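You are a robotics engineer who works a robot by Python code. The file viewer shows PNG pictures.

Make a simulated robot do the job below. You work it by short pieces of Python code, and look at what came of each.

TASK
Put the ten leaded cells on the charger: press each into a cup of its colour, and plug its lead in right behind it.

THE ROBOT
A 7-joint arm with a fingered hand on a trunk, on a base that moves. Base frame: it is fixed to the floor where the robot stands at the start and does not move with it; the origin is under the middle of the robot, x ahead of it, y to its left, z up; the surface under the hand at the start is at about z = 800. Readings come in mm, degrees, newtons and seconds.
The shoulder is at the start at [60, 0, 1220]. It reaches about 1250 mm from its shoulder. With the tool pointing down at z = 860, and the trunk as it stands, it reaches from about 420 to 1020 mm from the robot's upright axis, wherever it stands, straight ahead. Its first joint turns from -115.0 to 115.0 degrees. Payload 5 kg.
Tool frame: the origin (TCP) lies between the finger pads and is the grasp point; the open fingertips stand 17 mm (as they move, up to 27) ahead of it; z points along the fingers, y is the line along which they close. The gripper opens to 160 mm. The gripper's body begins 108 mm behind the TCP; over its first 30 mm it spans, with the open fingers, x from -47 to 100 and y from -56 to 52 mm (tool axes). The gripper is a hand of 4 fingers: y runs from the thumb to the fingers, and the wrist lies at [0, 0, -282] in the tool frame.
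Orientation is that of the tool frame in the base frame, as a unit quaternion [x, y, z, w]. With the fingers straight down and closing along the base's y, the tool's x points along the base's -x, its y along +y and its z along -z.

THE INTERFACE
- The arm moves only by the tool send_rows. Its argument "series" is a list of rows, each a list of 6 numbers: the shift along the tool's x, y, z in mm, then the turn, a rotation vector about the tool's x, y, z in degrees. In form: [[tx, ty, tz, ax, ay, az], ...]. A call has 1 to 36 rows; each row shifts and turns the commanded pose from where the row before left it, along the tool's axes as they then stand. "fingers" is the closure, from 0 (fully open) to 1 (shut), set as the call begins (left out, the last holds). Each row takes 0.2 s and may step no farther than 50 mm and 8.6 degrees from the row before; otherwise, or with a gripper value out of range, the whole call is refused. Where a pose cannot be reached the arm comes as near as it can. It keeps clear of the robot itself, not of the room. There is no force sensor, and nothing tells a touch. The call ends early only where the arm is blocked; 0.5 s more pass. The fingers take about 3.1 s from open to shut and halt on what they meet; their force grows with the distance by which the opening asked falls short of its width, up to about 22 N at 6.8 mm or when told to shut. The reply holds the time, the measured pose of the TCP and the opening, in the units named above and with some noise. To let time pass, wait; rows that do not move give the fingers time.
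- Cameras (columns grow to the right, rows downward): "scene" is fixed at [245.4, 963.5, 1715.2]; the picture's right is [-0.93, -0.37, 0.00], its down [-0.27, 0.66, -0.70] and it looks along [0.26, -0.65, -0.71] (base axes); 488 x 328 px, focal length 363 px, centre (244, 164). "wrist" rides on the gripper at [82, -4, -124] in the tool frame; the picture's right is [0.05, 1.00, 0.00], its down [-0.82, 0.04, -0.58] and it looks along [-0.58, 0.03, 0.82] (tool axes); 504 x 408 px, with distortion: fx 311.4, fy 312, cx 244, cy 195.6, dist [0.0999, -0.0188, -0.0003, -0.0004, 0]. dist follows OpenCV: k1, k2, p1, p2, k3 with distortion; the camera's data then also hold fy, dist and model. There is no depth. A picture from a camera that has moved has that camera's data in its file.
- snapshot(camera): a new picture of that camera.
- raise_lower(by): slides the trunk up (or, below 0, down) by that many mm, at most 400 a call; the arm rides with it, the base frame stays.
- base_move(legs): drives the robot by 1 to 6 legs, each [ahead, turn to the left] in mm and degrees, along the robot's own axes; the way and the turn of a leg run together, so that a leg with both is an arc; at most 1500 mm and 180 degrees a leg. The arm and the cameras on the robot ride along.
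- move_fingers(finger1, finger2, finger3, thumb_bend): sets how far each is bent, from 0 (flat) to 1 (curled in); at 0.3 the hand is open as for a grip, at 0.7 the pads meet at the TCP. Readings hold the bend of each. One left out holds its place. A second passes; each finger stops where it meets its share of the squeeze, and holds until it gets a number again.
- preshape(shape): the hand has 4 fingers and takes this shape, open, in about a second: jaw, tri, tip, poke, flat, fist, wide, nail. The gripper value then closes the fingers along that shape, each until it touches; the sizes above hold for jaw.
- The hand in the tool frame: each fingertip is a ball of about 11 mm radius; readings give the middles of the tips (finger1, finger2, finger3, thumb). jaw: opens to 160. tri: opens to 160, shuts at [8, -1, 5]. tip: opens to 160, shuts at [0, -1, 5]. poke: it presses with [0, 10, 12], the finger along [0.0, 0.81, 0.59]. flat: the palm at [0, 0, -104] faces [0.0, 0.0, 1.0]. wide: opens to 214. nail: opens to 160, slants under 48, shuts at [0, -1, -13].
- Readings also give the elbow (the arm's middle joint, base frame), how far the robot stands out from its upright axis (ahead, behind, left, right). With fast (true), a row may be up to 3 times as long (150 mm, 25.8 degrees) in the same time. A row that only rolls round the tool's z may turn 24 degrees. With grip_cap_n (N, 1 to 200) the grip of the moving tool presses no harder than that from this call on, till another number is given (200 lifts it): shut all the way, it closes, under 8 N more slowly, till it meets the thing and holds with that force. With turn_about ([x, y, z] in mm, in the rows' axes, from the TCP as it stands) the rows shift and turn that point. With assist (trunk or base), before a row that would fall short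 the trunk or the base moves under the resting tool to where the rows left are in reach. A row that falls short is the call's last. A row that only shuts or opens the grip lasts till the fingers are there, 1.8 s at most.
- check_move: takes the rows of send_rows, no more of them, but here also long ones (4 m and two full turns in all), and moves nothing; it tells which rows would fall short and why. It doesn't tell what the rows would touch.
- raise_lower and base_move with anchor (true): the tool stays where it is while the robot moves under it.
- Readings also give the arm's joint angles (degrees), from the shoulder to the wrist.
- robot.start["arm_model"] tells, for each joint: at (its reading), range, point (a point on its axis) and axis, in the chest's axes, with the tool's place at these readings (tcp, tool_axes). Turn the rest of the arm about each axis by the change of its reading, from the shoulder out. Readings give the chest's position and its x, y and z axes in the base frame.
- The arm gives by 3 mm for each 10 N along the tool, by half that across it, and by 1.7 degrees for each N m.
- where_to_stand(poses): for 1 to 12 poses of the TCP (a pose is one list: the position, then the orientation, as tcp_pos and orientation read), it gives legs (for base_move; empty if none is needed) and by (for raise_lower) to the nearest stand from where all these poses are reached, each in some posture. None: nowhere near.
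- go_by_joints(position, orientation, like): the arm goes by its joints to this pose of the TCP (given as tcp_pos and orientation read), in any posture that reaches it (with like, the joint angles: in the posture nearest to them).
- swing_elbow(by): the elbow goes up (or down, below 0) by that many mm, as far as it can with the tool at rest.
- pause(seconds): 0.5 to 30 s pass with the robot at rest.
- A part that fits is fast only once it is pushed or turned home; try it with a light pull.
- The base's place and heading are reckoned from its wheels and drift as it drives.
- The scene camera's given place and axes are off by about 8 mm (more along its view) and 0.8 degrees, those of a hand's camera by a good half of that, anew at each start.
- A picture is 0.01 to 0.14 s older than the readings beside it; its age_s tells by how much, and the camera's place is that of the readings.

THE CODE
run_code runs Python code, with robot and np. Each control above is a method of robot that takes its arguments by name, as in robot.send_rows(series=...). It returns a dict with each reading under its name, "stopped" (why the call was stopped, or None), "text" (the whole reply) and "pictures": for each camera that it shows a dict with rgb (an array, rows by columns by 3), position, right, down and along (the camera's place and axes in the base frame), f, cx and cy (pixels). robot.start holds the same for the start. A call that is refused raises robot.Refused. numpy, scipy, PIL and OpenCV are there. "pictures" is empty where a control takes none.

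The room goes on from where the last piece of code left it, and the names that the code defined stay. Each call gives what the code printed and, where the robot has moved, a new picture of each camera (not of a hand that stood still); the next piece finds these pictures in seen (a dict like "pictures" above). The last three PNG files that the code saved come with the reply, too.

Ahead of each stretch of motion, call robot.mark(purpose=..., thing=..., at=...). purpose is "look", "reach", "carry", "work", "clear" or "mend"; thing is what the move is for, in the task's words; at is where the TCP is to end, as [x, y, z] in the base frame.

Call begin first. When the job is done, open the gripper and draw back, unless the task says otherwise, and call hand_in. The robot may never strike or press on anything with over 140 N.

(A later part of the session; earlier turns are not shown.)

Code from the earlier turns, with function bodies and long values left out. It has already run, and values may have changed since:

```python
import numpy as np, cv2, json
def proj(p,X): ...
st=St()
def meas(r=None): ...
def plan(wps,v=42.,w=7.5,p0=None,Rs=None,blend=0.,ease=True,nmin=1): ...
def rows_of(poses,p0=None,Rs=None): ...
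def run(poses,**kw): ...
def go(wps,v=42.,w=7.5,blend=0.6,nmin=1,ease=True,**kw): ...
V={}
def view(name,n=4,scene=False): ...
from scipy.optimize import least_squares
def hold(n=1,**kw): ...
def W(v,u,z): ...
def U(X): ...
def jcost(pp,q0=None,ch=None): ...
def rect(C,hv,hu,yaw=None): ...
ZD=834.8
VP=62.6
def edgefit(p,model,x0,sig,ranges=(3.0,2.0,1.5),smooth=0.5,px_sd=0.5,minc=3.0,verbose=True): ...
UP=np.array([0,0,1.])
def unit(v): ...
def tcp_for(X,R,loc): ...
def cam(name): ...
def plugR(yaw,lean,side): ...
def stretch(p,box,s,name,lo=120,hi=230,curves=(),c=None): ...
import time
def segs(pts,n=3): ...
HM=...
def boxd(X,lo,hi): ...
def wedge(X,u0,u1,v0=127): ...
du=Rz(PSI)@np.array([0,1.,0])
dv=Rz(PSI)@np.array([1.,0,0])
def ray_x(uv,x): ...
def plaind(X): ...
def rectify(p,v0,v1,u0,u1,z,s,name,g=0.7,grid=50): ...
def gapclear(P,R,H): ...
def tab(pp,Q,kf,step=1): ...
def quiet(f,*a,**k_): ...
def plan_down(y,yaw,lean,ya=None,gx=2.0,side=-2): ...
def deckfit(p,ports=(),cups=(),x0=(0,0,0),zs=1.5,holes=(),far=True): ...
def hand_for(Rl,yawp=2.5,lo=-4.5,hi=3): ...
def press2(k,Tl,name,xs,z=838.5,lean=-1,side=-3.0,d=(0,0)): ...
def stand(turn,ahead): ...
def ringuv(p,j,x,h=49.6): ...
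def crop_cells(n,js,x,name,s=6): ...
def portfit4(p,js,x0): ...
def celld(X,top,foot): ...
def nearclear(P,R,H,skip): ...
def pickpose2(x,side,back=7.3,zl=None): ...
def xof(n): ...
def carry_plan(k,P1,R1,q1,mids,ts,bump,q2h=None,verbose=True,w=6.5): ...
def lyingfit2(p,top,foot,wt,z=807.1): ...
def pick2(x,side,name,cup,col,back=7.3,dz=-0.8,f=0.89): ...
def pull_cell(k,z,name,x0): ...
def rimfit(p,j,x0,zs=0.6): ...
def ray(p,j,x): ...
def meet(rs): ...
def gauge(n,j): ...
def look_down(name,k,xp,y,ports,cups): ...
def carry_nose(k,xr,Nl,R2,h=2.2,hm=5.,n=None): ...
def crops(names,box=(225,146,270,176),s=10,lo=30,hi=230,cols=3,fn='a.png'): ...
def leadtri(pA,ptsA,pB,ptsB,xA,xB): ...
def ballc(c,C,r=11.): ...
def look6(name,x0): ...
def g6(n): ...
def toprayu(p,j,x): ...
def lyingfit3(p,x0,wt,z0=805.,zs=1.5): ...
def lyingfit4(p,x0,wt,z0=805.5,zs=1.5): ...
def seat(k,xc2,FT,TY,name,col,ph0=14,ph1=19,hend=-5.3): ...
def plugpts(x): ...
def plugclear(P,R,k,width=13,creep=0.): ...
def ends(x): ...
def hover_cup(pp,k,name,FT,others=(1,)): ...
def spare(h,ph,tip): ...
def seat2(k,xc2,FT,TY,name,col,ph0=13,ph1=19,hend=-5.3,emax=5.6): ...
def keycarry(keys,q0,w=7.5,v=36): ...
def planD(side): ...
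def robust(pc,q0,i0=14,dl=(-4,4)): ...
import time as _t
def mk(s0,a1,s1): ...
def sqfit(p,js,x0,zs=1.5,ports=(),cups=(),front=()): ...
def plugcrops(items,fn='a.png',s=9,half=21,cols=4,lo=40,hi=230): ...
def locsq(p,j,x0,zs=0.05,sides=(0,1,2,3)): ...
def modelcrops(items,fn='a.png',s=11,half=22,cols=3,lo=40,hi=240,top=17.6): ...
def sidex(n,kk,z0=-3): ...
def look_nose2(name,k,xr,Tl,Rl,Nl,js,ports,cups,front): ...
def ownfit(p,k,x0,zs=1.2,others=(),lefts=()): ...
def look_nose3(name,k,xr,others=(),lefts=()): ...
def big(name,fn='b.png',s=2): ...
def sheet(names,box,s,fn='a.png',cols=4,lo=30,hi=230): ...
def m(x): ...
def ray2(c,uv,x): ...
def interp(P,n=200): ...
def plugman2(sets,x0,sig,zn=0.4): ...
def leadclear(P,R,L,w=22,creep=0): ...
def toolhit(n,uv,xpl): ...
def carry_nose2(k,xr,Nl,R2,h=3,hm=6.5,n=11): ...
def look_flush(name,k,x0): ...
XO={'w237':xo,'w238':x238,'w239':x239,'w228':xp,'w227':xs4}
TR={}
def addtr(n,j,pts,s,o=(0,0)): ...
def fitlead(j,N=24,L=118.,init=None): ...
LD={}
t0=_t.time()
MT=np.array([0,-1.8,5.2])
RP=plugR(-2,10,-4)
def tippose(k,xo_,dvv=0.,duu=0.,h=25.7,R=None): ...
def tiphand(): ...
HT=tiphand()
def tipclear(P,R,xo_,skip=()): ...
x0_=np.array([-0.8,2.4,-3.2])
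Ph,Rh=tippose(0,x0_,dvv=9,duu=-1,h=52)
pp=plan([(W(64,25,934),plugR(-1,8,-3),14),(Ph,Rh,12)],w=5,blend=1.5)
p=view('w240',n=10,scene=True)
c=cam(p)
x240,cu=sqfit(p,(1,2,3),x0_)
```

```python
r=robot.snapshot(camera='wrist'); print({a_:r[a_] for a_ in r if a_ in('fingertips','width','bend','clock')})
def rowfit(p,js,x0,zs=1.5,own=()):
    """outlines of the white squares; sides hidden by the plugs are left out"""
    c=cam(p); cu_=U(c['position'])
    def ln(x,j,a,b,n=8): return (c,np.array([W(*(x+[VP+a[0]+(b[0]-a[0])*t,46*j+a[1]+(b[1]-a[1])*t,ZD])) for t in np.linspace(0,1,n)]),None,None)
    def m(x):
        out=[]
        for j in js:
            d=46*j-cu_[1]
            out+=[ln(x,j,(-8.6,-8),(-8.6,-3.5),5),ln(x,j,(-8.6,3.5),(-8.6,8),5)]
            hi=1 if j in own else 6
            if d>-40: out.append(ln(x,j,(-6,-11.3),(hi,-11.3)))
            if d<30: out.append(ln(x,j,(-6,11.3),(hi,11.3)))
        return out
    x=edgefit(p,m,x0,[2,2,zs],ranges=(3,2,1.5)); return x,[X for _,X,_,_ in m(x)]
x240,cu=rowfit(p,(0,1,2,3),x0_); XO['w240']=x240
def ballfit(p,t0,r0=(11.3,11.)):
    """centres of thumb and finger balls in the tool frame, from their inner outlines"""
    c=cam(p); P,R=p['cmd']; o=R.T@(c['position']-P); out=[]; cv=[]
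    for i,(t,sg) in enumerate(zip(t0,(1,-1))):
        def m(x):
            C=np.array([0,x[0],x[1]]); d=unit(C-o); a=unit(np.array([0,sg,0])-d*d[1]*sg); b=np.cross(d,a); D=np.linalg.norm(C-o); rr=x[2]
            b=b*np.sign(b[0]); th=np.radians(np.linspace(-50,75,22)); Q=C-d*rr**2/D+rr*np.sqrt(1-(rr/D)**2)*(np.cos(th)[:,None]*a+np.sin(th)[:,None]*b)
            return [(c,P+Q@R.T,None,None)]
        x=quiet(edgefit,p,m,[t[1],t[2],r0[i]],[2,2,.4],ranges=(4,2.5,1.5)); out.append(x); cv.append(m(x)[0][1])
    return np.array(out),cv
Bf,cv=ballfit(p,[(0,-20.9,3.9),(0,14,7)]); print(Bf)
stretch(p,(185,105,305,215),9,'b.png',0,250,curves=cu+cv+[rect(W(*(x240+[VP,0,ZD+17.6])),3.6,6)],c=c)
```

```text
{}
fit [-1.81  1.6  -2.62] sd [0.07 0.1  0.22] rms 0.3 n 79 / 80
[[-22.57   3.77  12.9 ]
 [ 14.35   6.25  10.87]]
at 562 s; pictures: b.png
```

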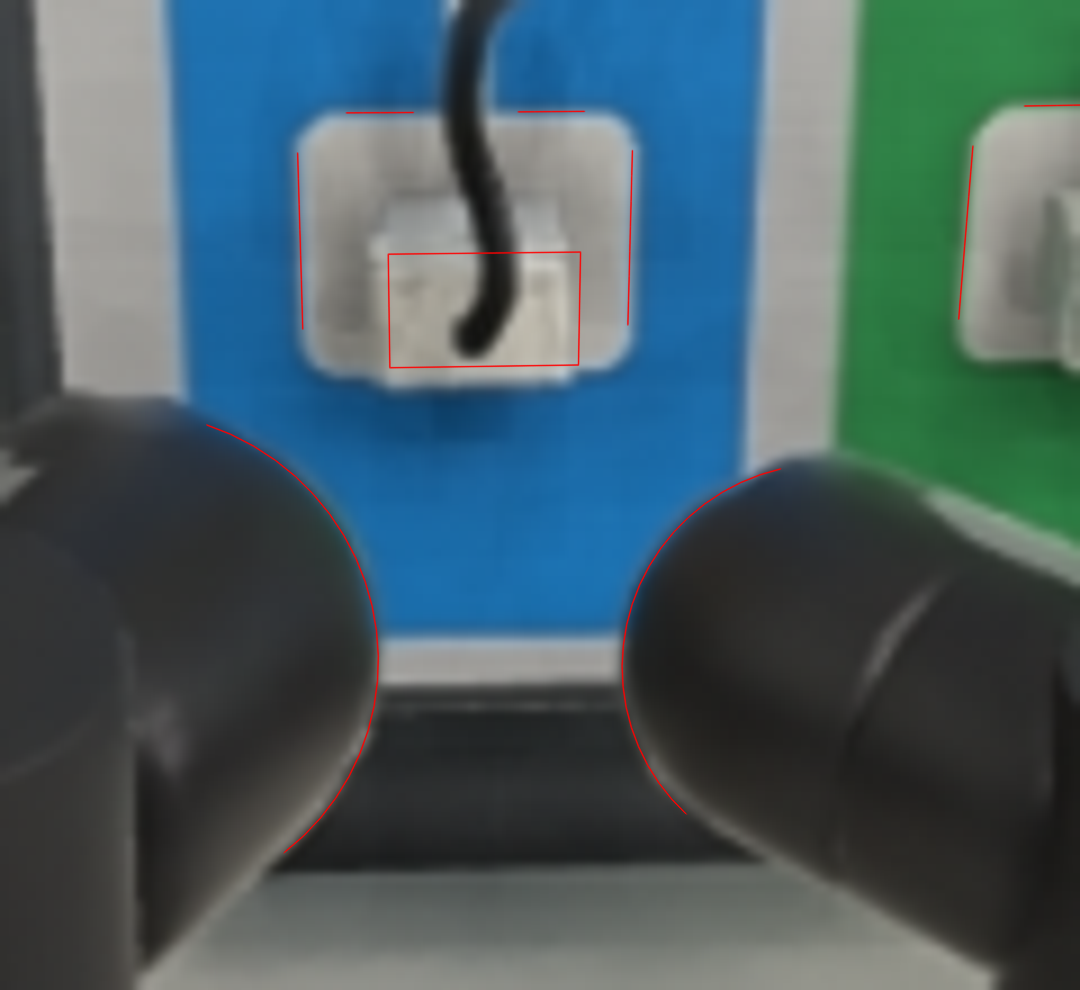

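```python
MT=np.array([0,-2.8,5.1]); RP=plugR(-2,10,-3)
xk=np.array([-1.6,1.8,-2.9])
P1,R1=tippose(0,xk,dvv=5,duu=-0.7,h=37); P2,R2=tippose(0,xk,dvv=0.8,duu=-0.7,h=30)
robot.mark(purpose='mend',thing='press the plug in port 10 home again',at=[float(x) for x in P2-UP*9])
go([(P1,R1,6),(P2,R2,4)],blend=0.8,fingers=0.97,grip_cap_n=25); time.sleep(0.5)
def tiplook(name,k,x0,js=None,top=17.6,fn='a.png',t0=None):
    p=view(name,n=10); c=cam(p)
    js=js or [j for j in (k-1,k,k+1,k+2) if 0<=j<=9]
    x,cu=rowfit(p,js,x0,zs=1.5,own=(k-1,k,k+1)); XO[name]=x
    t=np.array(st.last['fingertips']); Bf,cv=ballfit(p,t0 or [(0,-18.5,3.8),(0,11.8,6.3)],r0=(12.9,10.9))
    Cs=[U(st.p+st.R@np.array([0,b[0],b[1]]))-x-[VP,46*k,ZD] for b in Bf]
    print('balls tool',Bf.round(1).tolist(),'gap',round(Bf[1,0]-Bf[1,2]-Bf[0,0]-Bf[0,2],1),'centre y',round((Bf[1,0]-Bf[1,2]+Bf[0,0]+Bf[0,2])/2,2),'rel port',np.round(Cs,1).tolist(),t[[3,1]].tolist())
    stretch(p,(205,125,285,195),13,fn,20,240,curves=cu+cv+[rect(W(*(x+[VP,46*k+.2,ZD+top])),3.6,6)],c=c); return x
xk=tiplook('w241',0,xk)
```

```text
t 563.4 stop None tcp [691.  254.3 869.8] err [1.54 2.4  2.74] rot err [-0.49 -0.05 -0.03] w 6.0 J [60.6, 45.2, -6.6, 109.0, 19.4, 35.8, -86.9]
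fit [-1.81  2.64 -3.48] sd [0.12 0.14 0.38] rms 0.38 n 58 / 62
balls tool [[-16.4, 3.7, 13.0], [12.0, 7.0, 9.7]] gap 5.6 centre y -0.58 rel port [[0.6, -15.2, 31.2], [1.3, 13.3, 29.5]] [[-0.5, -16.1, 3.5], [-0.1, 12.4, 6.0]]
at 563 s; pictures: scene, wrist, a.png
```

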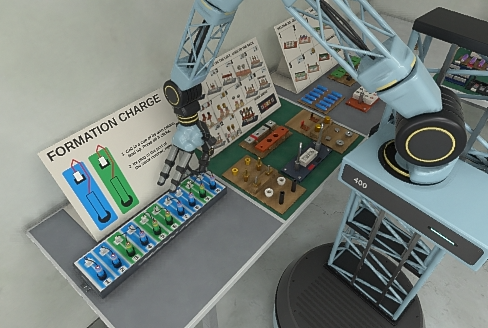

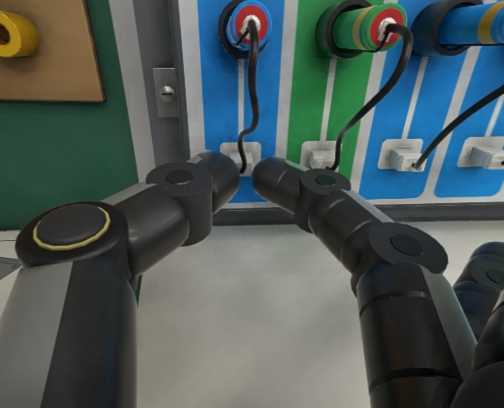

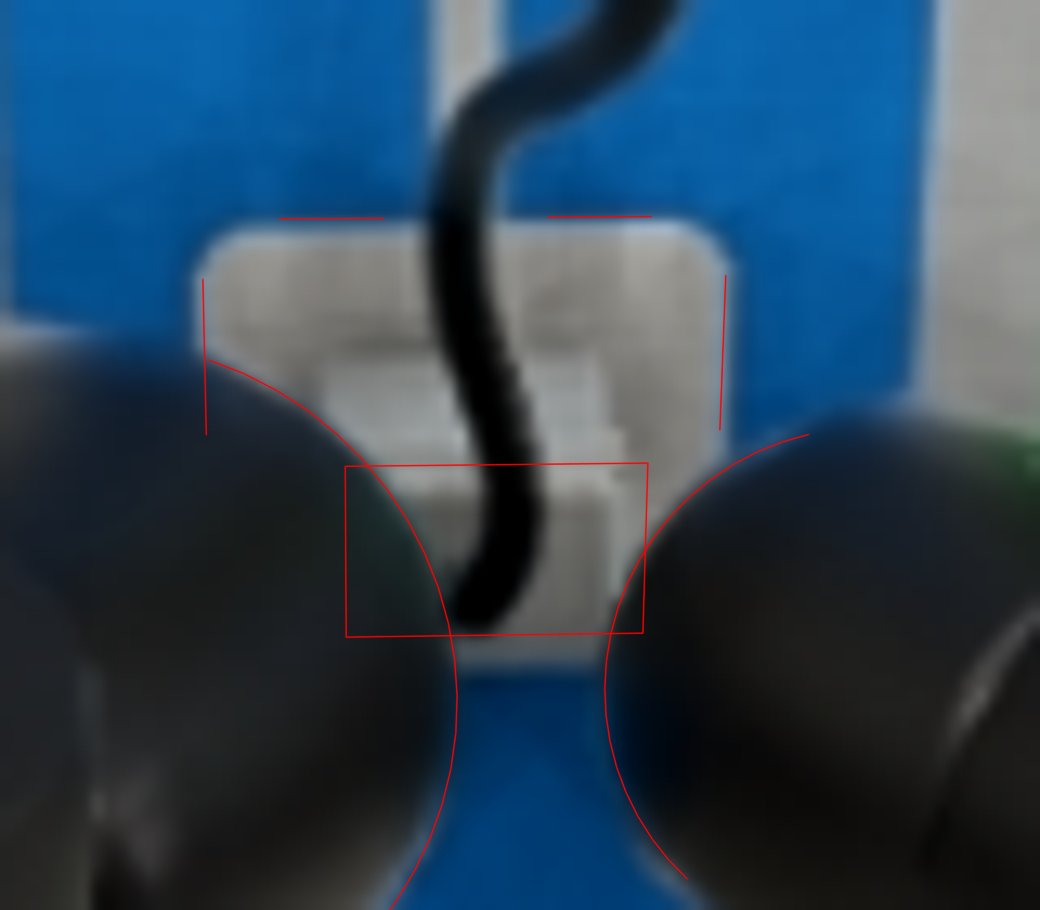

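```python
p0=st.p.copy()
def rel(L,p0,R=None): return [(p0+dv*a_+du*b_+UP*c_,st.R if R is None else R) for a_,b_,c_ in L]
run(rel([(0,-1.2,-1.8),(0,-1.5,-4),(-0.3,-1.2,-6.2),(-0.6,-0.9,-8.4),(-0.8,-0.7,-10.6)],p0)); time.sleep(0.4)
xk2=tiplook('w242',0,xk+[0,0,-4],t0=[(0,-17,3.7),(0,12.5,6.5)])
```

```text
t 564.9 stop None tcp [688.5 253.1 860.2] err [0.02 1.61 3.74] rot err [-0.51 -0.17 -0.04] w 7.0 J [60.9, 46.0, -6.2, 109.1, 19.5, 34.9, -87.2]
fit [-1.03  2.75 -6.11] sd [0.13 0.15 0.37] rms 0.36 n 52 / 62
balls tool [[-16.3, 3.6, 12.9], [13.2, 6.0, 9.9]] gap 6.7 centre y -0.02 rel port [[-0.9, -15.9, 23.4], [-0.0, 13.7, 22.6]] [[-0.5, -16.1, 3.5], [0.2, 13.9, 6.1]]
at 565 s; pictures: scene, wrist, a.png
```

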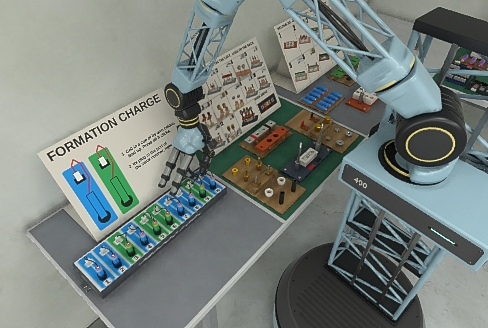

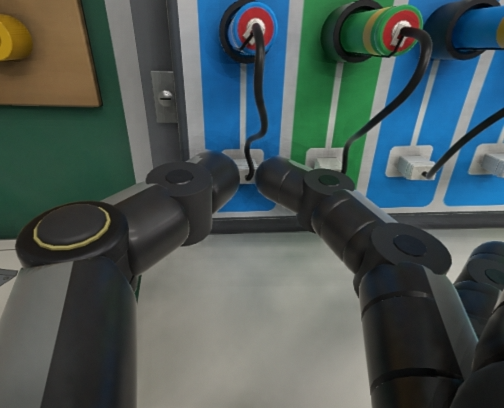

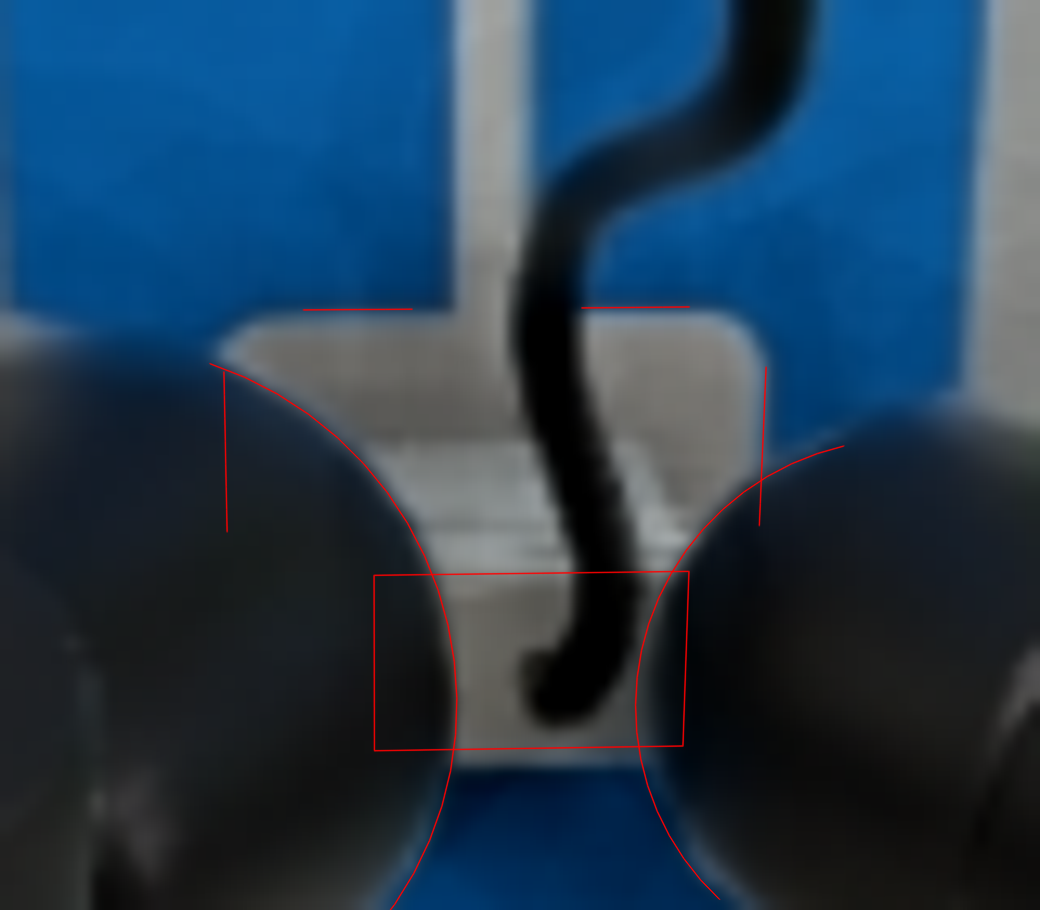

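```python
p0=st.p.copy()
run(rel([(0,0,-2),(0,0,-4.2)],p0)); time.sleep(0.4)
xk3=tiplook('w243',0,xk2+[0,0,-3],t0=[(0,-17,3.7),(0,13.5,6.0)])
```

```text
t 565.8 stop None tcp [691.  251.7 858.8] err [2.52 0.21 6.54] rot err [-0.49 -0.05 -0.03] w 8.9 J [60.9, 46.3, -6.2, 108.9, 19.5, 34.9, -87.2]
fit [-1.55  2.78 -8.26] sd [0.13 0.14 0.36] rms 0.43 n 52 / 62
balls tool [[-16.1, 3.1, 13.0], [13.2, 5.9, 10.0]] gap 6.3 centre y 0.0 rel port [[-0.3, -15.8, 21.8], [0.5, 13.6, 20.6]] [[0.4, -15.1, 3.3], [0.1, 13.6, 5.4]]
at 566 s; pictures: scene, wrist, a.png
```

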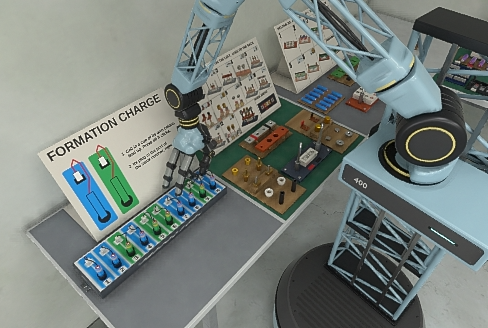

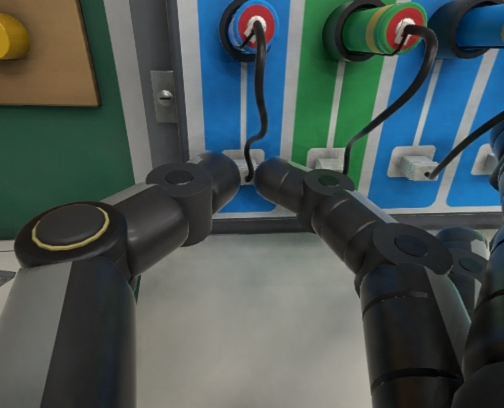

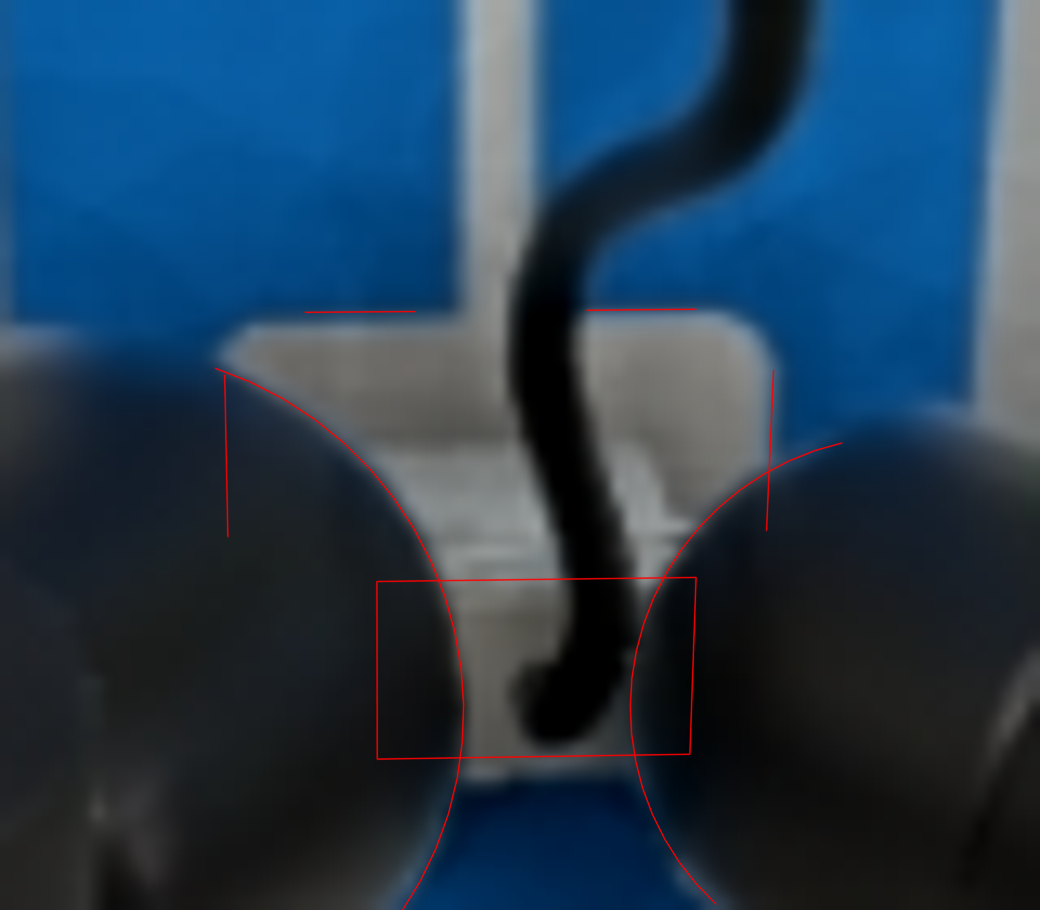

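```python
print(st.last['fingertips'],st.last['bend'])
p0=st.p.copy()
run(rel([(0,0,-2),(0,0,-2)],p0)); view('w244',n=6); print(st.last['fingertips'])
run(rel([(0,0,2),(0,0,7),(0.3,0,12),(2,0,17),(6,0,22),(9,0,25)],p0)); time.sleep(0.4)
xk=tiplook('w245',0,xk)
```

```text
[[29.8, 107.4, -1.4], [0.1, 13.6, 5.4], [-30.7, 108.5, -3.0], [0.4, -15.1, 3.3]] [0.16, 0.69, 0.15, 0.68]
t 566.7 stop None tcp [690.7 251.3 858.4] err [ 2.22 -0.19  8.14] rot err [-0.38 -0.08 -0.02] w 8.4 J [61.1, 46.3, -6.1, 108.9, 19.6, 34.8, -87.3]
[[29.5, 101.0, 1.0], [-0.5, 13.5, 3.9], [-29.7, 100.1, 1.9], [0.4, -15.1, 3.3]]
t 568.4 stop None tcp [697.2 250.3 878.7] err [0.17 1.61 1.44] rot err [-0.38 -0.08 -0.02] w 4.7 J [60.8, 44.7, -6.7, 108.1, 18.8, 37.2, -86.4]
fit [-1.51  2.1  -2.96] sd [0.11 0.11 0.35] rms 0.41 n 61 / 62
balls tool [[-16.0, 4.0, 13.2], [12.8, 5.9, 10.6]] gap 5.0 centre y -0.28 rel port [[8.5, -14.9, 40.6], [9.5, 13.9, 40.3]] [[0.3, -16.0, 3.5], [0.1, 13.3, 5.8]]
at 568 s; pictures: scene, wrist, a.png
```

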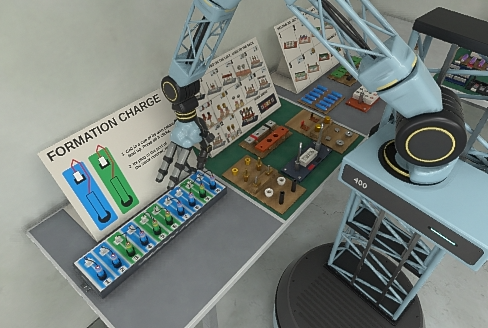

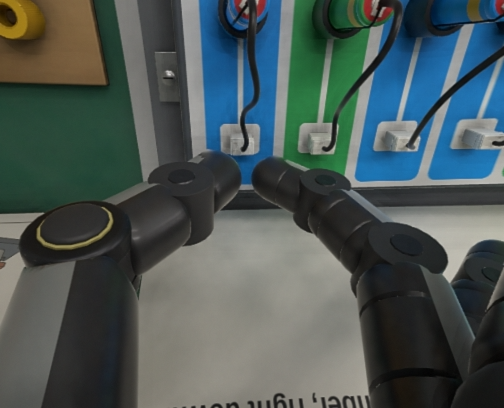

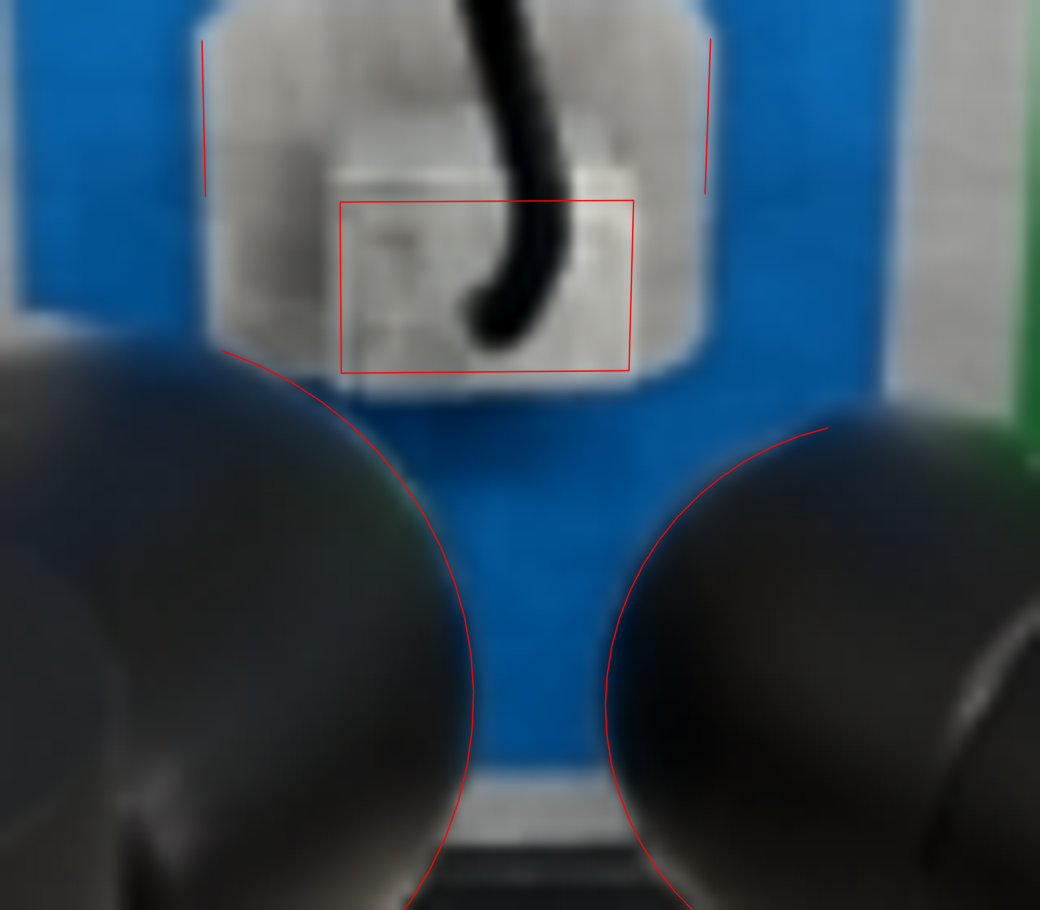

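```python
MT=np.array([0,-1.6,5.0])   # midpoint of the ball centres; the gap's middle is 1.1 mm toward the finger
def gapc(k,x):
    return U(st.p+st.R@np.array([0,-0.4,5.0]))-x-[VP,46*k,ZD]
GC=np.array([0,-0.4,5.0])
def gpose(k,x,a_,b_,h,R=None):
    R=RP if R is None else R
    return tcp_for(W(*(x+[VP+a_,46*k+b_,ZD+h])),R,GC),R
def to_next(k,x,tv,tu,name,h=30.5):
    wp=[gpose(k,x,15,-34,43)+(13,),gpose(k,x,15,tu-3,41)+(13,),gpose(k,x,5+tv,tu,35.5)+(7,),gpose(k,x,tv,tu,h)+(4,)]
    pp=plan(wp,blend=0.7)
    print([tipclear(P,R,x,skip=(k,)) for P,R in pp[::3]])
    assert 'every row is in reach' in robot.check_move(series=rows_of(pp))['text']
    robot.mark(purpose='mend',thing='press the plug in port %d home again'%(10-k),at=[float(v) for v in pp[-1][0]-UP*8])
    run(pp); time.sleep(0.5)
    x2=tiplook(name,k,x,t0=[(0,-16.2,3.7),(0,12.7,6.0)]); print('gap centre rel port',gapc(k,x2)); return x2
k=1
xk=to_next(k,np.array([-1.4,2.4,-3.2]),0.6,-1.8,'w246')
```

```text
[{'sign': 48.7, 'cells': 38.8, 'plugs': 8.5}, {'sign': 46.1, 'cells': 42.3, 'plugs': 15.3}, {'sign': 52.2, 'cells': 27.6, 'plugs': 12.5, 'lead7': 11.4}]
t 570.5 stop None tcp [704.7 295.1 868.5] err [1.98 2.18 1.46] rot err [-0.38 -0.08 -0.02] w 4.7 J [57.4, 46.1, -5.9, 106.7, 19.2, 36.7, -82.8]
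fit [-2.18  1.44 -2.7 ] sd [0.08 0.06 0.18] rms 0.42 n 83 / 88
balls tool [[-15.9, 3.9, 13.0], [12.4, 7.3, 9.9]] gap 5.3 centre y -0.19 rel port [[0.9, -16.3, 30.3], [1.5, 12.1, 28.4]] [[0.3, -16.0, 3.5], [0.1, 13.3, 5.8]]
gap centre rel port [ 1.38 -0.84 30.  ]
at 570 s; pictures: scene, wrist, a.png
```

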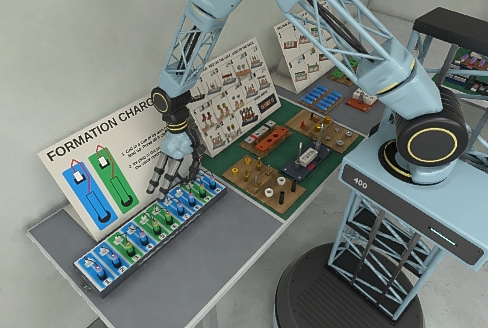

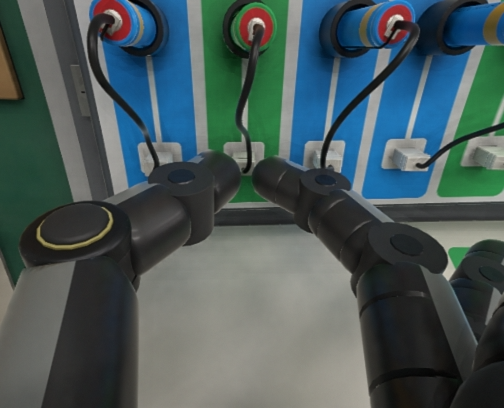

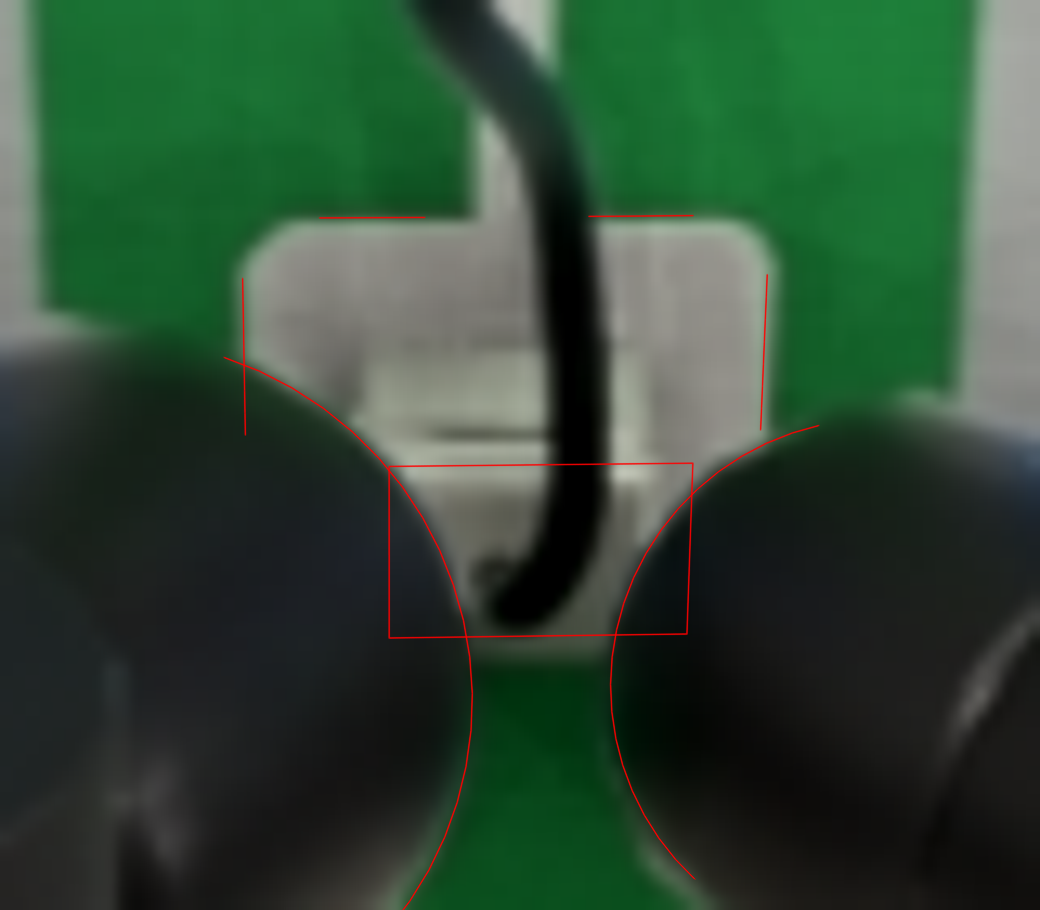

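```python
def press_tip(k,x,tv,tu,name,hend=13.3,ve=0.3,ue=-0.1):
    L=[(tv,tu+0.1,28),(tv,tu,25.8)]+[(tv+(ve-tv)*f,tu+(ue-tu)*f,h) for f,h in ((.25,23.6),(.6,21.4),(.9,19),(1,16),(1,hend))]
    run([gpose(k,x,*l) for l in L]); time.sleep(0.3)
    x2=tiplook(name,k,x+[0,0,-6],t0=[(0,-16.2,3.3),(0,13.2,5.6)]); print('force by picture %.0f N'%((x[2]-x2[2])/0.3)); return x2
def lift_tip(k,x,name):
    run([gpose(k,x,*l) for l in ((0.3,-0.1,17),(0.3,-0.1,22.5),(0.6,-0.1,27.5),(2.5,-0.1,32.5),(6.5,-0.1,37.5),(9.5,-0.1,40.5))]); time.sleep(0.4)
    p=view(name,n=10); x2,cu=rowfit(p,[j for j in (k-1,k,k+1,k+2) if 0<=j<=9],x,zs=1.5,own=(k-1,k,k+1)); XO[name]=x2
    modelcrops([(name,j,x2,0) for j in (k-1,k,k+1) if 0<=j<=9],'b.png',cols=3,s=9,half=26,lo=20,hi=230); return x2
x2=press_tip(k,xk,0.8,-1.8,'w247')
xk=lift_tip(k,xk,'w248')
```

```text
t 572.3 stop None tcp [704.1 294.4 854.8] err [2.17 0.43 4.46] rot err [-0.27 -0.1   0.1 ] w 5.7 J [57.6, 47.5, -5.6, 106.5, 19.3, 35.6, -82.9]
fit [-3.    2.33 -5.19] sd [0.08 0.06 0.15] rms 0.59 n 72 / 88
balls tool [[-17.2, 3.7, 12.9], [12.8, 3.7, 10.9]] gap 6.2 centre y -1.16 rel port [[0.6, -17.8, 16.2], [1.9, 12.1, 17.7]] [[-0.5, -16.3, 4.2], [0.0, 14.9, 7.1]]
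force by picture 8 N
t 573.8 stop None tcp [712.  292.3 879.1] err [1.33 1.19 1.56] rot err [-0.37  0.03  0.09] w 5.7 J [57.6, 45.6, -6.0, 105.8, 18.6, 38.2, -82.3]
fit [-1.36  2.03 -2.13] sd [0.08 0.06 0.21] rms 0.52 n 85 / 88
at 574 s; pictures: scene, wrist, a.png, b.png
```

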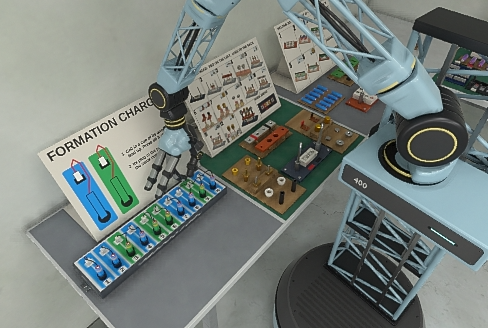

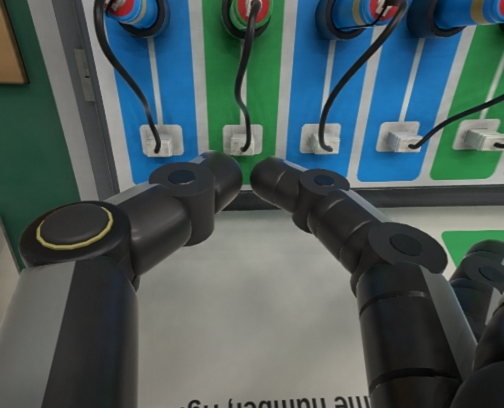

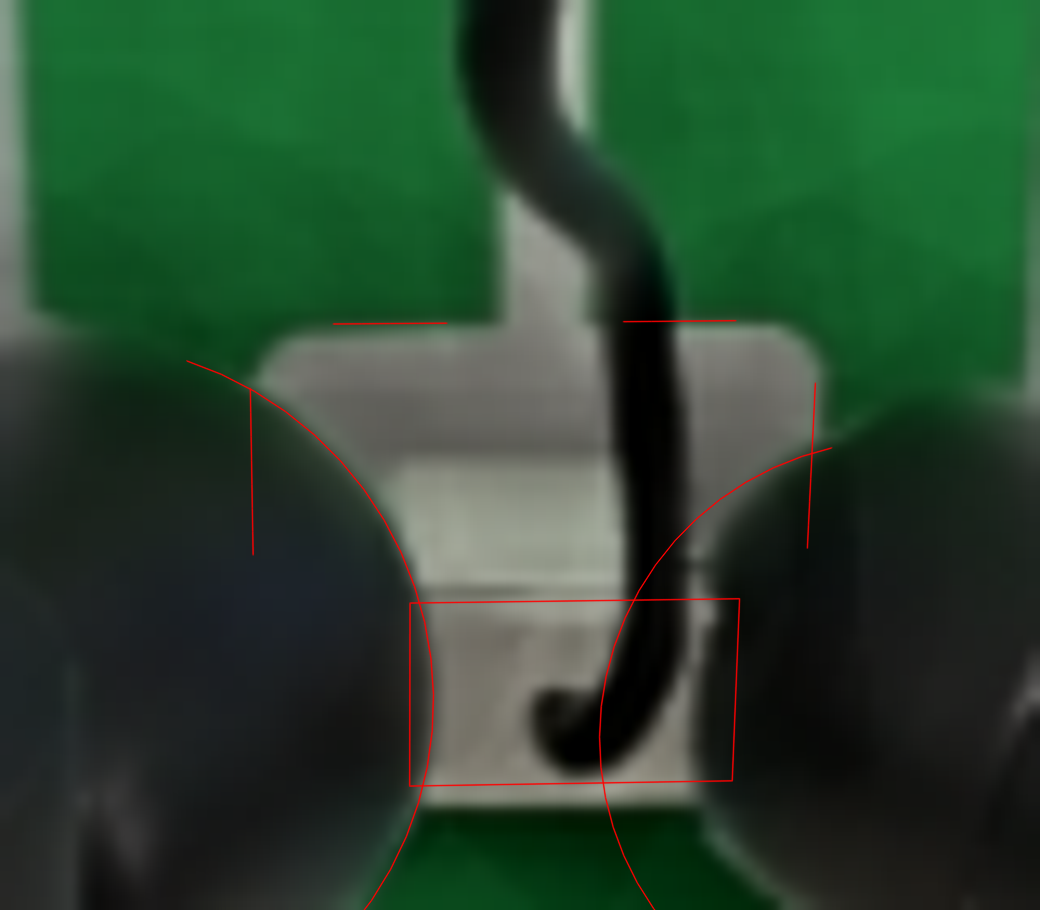

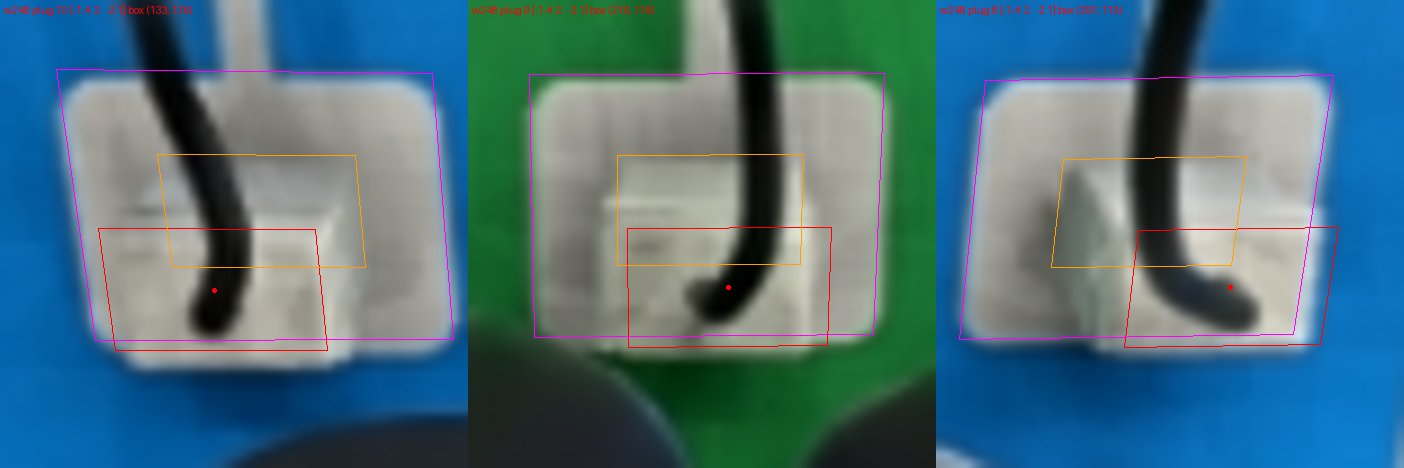

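```python
RP=plugR(-1,9,-4)
x_=np.array([-1.7,2.0,-2.5])
pp=plan([gpose(k,x_,7,-0.5,30)+(4,),gpose(k,x_,0.6,-0.5,19)+(4,)],blend=0.8)
print(len(pp),tipclear(*pp[-1],x_,skip=(k,)))
run(pp,fingers=0.895,grip_cap_n=20); time.sleep(0.5)
xk=tiplook('w249',k,x_,t0=[(0,-22,3.7),(0,18.5,6.0)]); print(gapc(k,xk))
```

```text
8 {'sign': 50.3, 'cells': 23.1, 'plugs': 4.3, 'lead7': 3.8}
t 575.8 stop None tcp [703.4 295.4 858. ] err [0.79 1.57 1.75] rot err [-0.17  0.09 -0.11] w 18.1 J [57.7, 46.8, -5.6, 107.3, 20.3, 34.7, -85.2]
fit [-2.35  2.32 -2.22] sd [0.07 0.05 0.16] rms 0.35 n 81 / 88
balls tool [[-22.0, 3.0, 12.8], [19.0, 5.7, 10.7]] gap 17.4 centre y -0.47 rel port [[0.9, -22.5, 19.2], [1.7, 18.6, 19.4]] [[0.4, -20.3, 4.1], [-0.1, 18.4, 6.8]]
[ 1.25 -0.82 18.72]
at 576 s; pictures: scene, wrist, a.png
```

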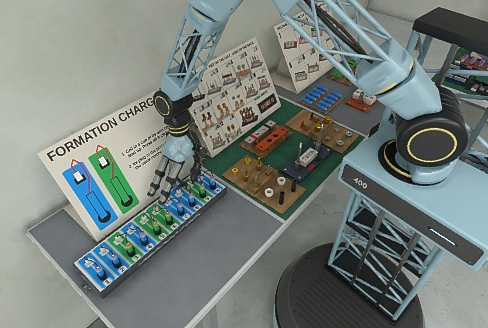

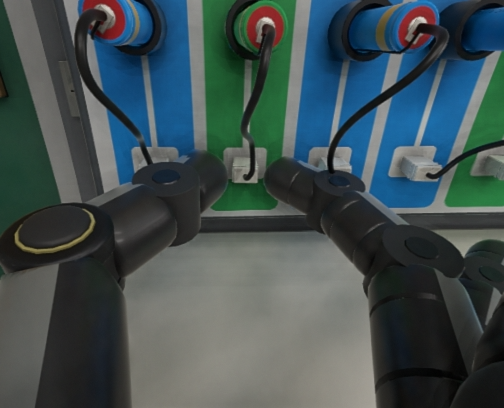

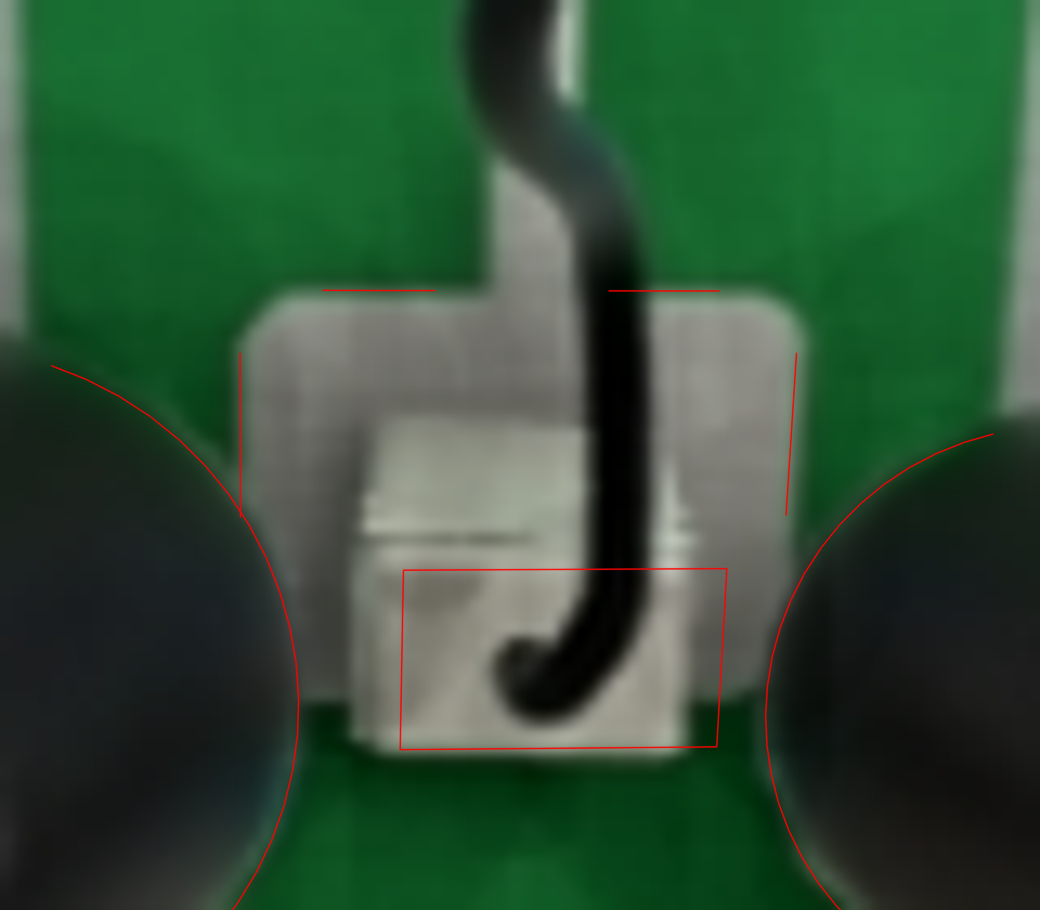

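```python
run([gpose(k,xk,0.2,0.3,18.0)])
r=robot.move_fingers(finger2=0.72,thumb_bend=0.72); st.last=r; print(r['fingertips'],r['bend'],r['width'],r['clock'],r['stopped']); time.sleep(0.3)
x2=tiplook('w250',k,xk,t0=[(0,-18,3.7),(0,15.5,6.0)]); print(gapc(k,x2),U(meas()[0])-U(st.p))
```

```text
t 576.4 stop None tcp [702.8 297.3 858.9] err [0.84 2.08 3.37] rot err [-0.19 -0.02 -0.12] w 18.0 J [57.6, 46.7, -5.6, 107.4, 20.3, 34.7, -85.0]
[[30.0, 124.8, -14.4], [-0.3, 19.2, 7.4], [-29.8, 121.5, -11.9], [-0.3, -8.3, 2.8]] [0.02, 0.65, 0.03, 0.7] 123.5 577.7 None
fit [-2.74  3.42 -1.74] sd [0.14 0.21 0.41] rms 0.45 n 58 / 88
balls tool [[-17.9, 3.9, 12.9], [14.7, 3.1, 10.9]] gap 8.7 centre y -0.65 rel port [[0.3, -18.4, 17.4], [1.3, 14.1, 20.4]] [[-0.3, -8.3, 2.8], [-0.3, 19.2, 7.4]]
[ 0.58 -0.8  17.51] [ 0.93 -0.46  3.47]
at 578 s; pictures: scene, wrist, a.png
```

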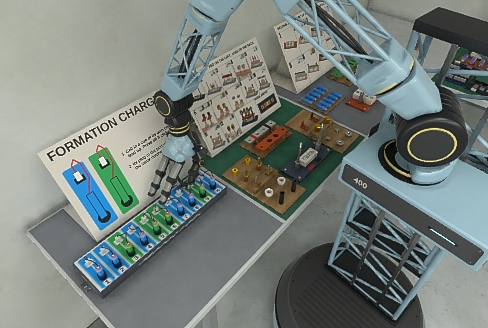

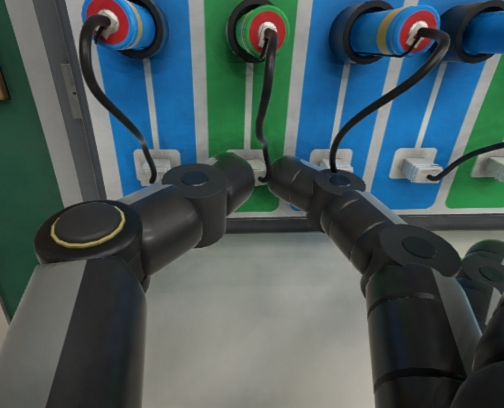

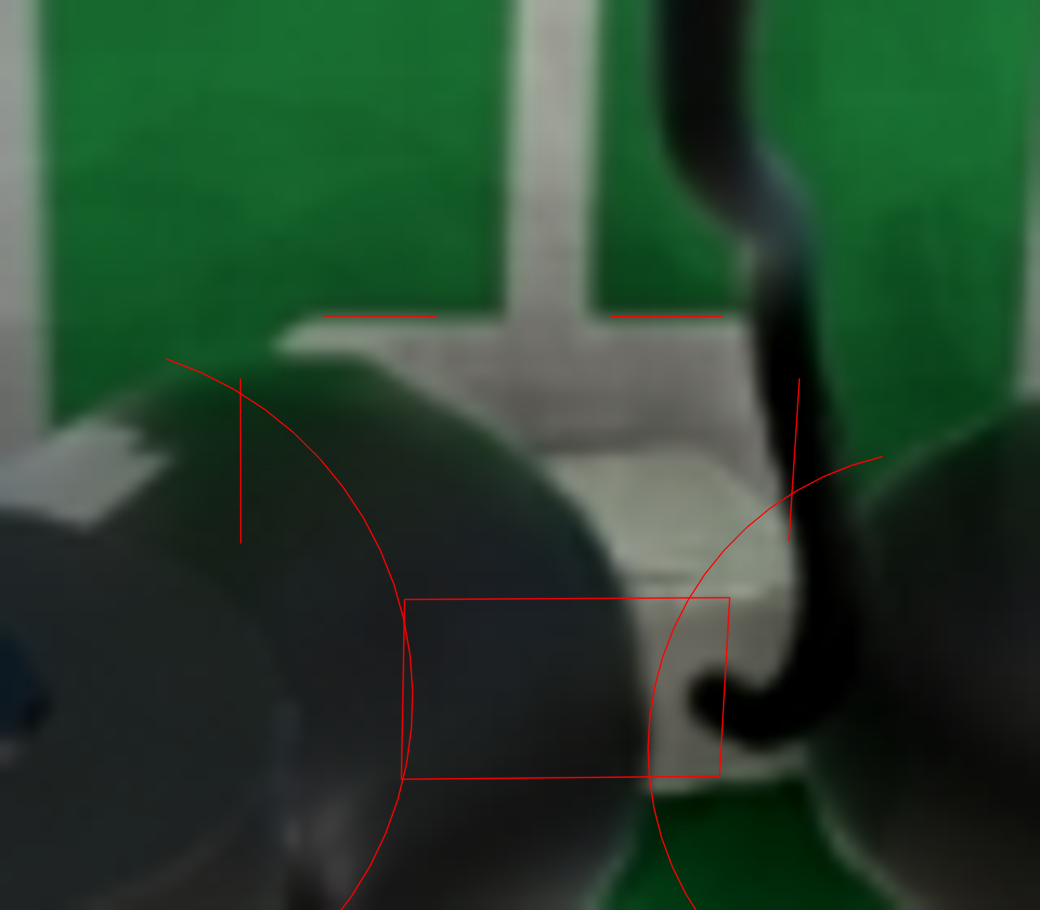

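```python
robot.mark(purpose='mend',thing='plug in port 9, tipped by the thumb',at=[float(v) for v in st.p])
hold(1,fingers=0.895,grip_cap_n=20); time.sleep(0.3); print(st.last['fingertips'],st.last['shape'])
xk=tiplook('w251',k,xk,t0=[(0,-22,3.7),(0,18.5,6.0)]); print(gapc(k,xk))
```

```text
t 578.5 stop None tcp [703.1 296.6 858.5] err [1.14 1.38 2.97] rot err [-0.19 -0.02 -0.12] w 19.6 J [57.6, 46.8, -5.5, 107.4, 20.4, 34.6, -85.1]
[[30.0, 124.8, -14.4], [0.1, 16.5, 5.8], [-29.8, 121.5, -11.9], [-0.8, -24.7, 4.9]] tip
fit [-1.84  1.52 -2.14] sd [0.07 0.05 0.15] rms 0.34 n 77 / 88
balls tool [[-19.2, -2.7, 12.9], [16.0, 5.3, 9.7]] gap 12.5 centre y -0.01 rel port [[0.3, -18.2, 24.2], [0.1, 17.4, 18.7]] [[-0.8, -24.7, 4.9], [0.1, 16.5, 5.8]]
[-0.31  1.09 17.92]
at 578 s; pictures: scene, wrist, a.png
```

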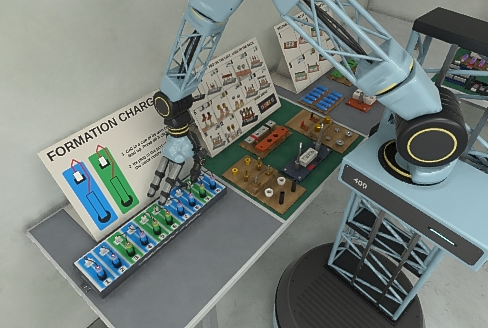

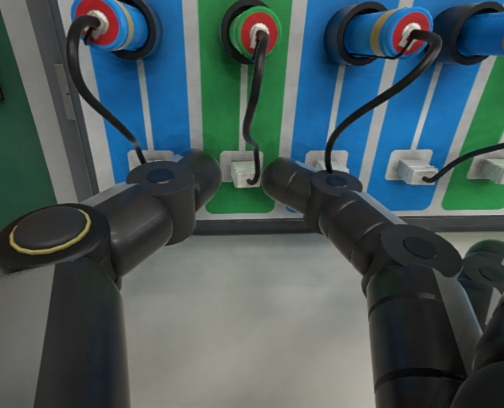

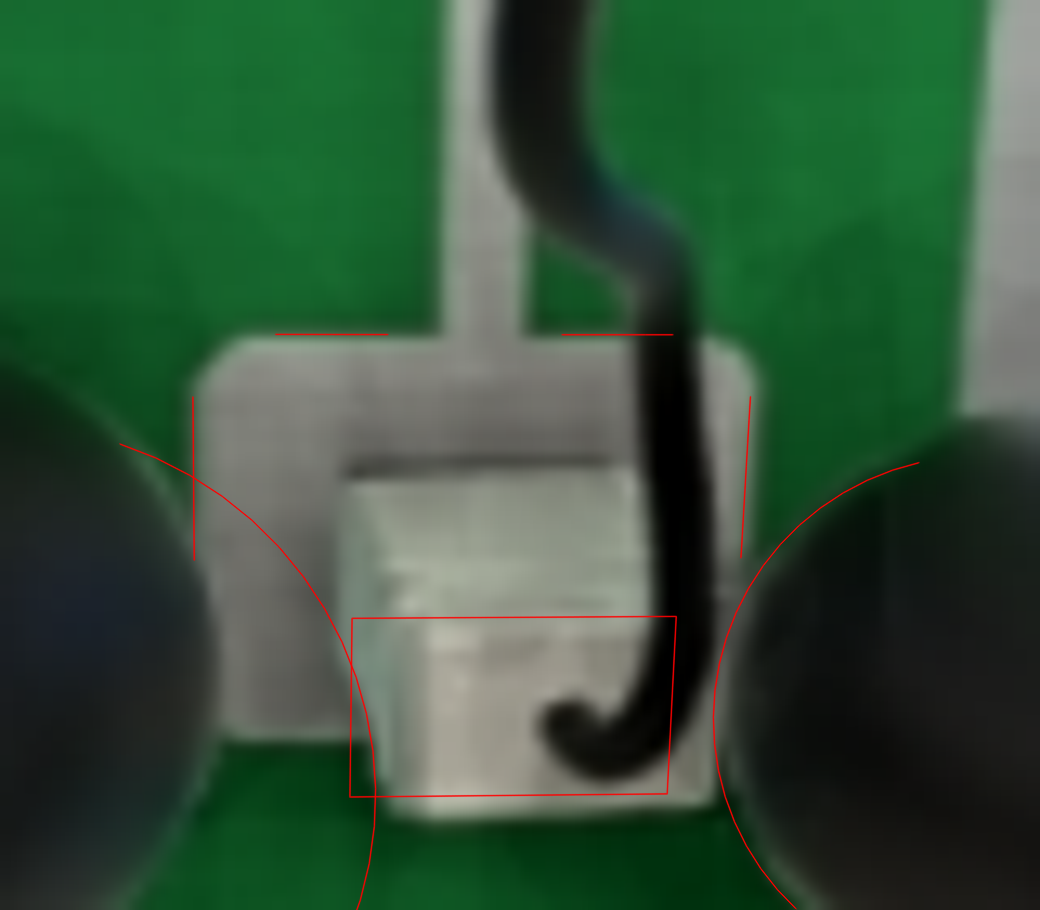

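```python
hold(1,fingers=0.965,grip_cap_n=18); time.sleep(0.3); print(st.last['fingertips'])
x2=tiplook('w252',k,xk,t0=[(0,-18.5,3.7),(0,15,6.0)]); print(gapc(k,x2),U(meas()[0])-U(st.p))
```

```text
t 579.6 stop None tcp [703.1 296.3 858. ] err [1.14 1.08 2.47] rot err [-0.19 -0.02 -0.12] w 8.3 J [57.6, 46.8, -5.5, 107.4, 20.4, 34.6, -85.1]
[[30.0, 116.6, -7.5], [0.1, 13.1, 6.5], [-30.1, 107.9, -1.7], [-0.1, -16.6, 4.4]]
fit [-1.91  1.78 -2.02] sd [0.07 0.06 0.16] rms 0.31 n 65 / 88
balls tool [[-17.4, 3.5, 13.0], [13.9, 6.1, 10.9]] gap 7.4 centre y -0.69 rel port [[-0.5, -16.2, 18.1], [-0.0, 15.2, 17.7]] [[-0.1, -16.6, 4.4], [0.1, 13.1, 6.5]]
[-0.24  0.84 17.8 ] [0.75 1.38 2.47]
at 580 s; pictures: scene, wrist, a.png
```

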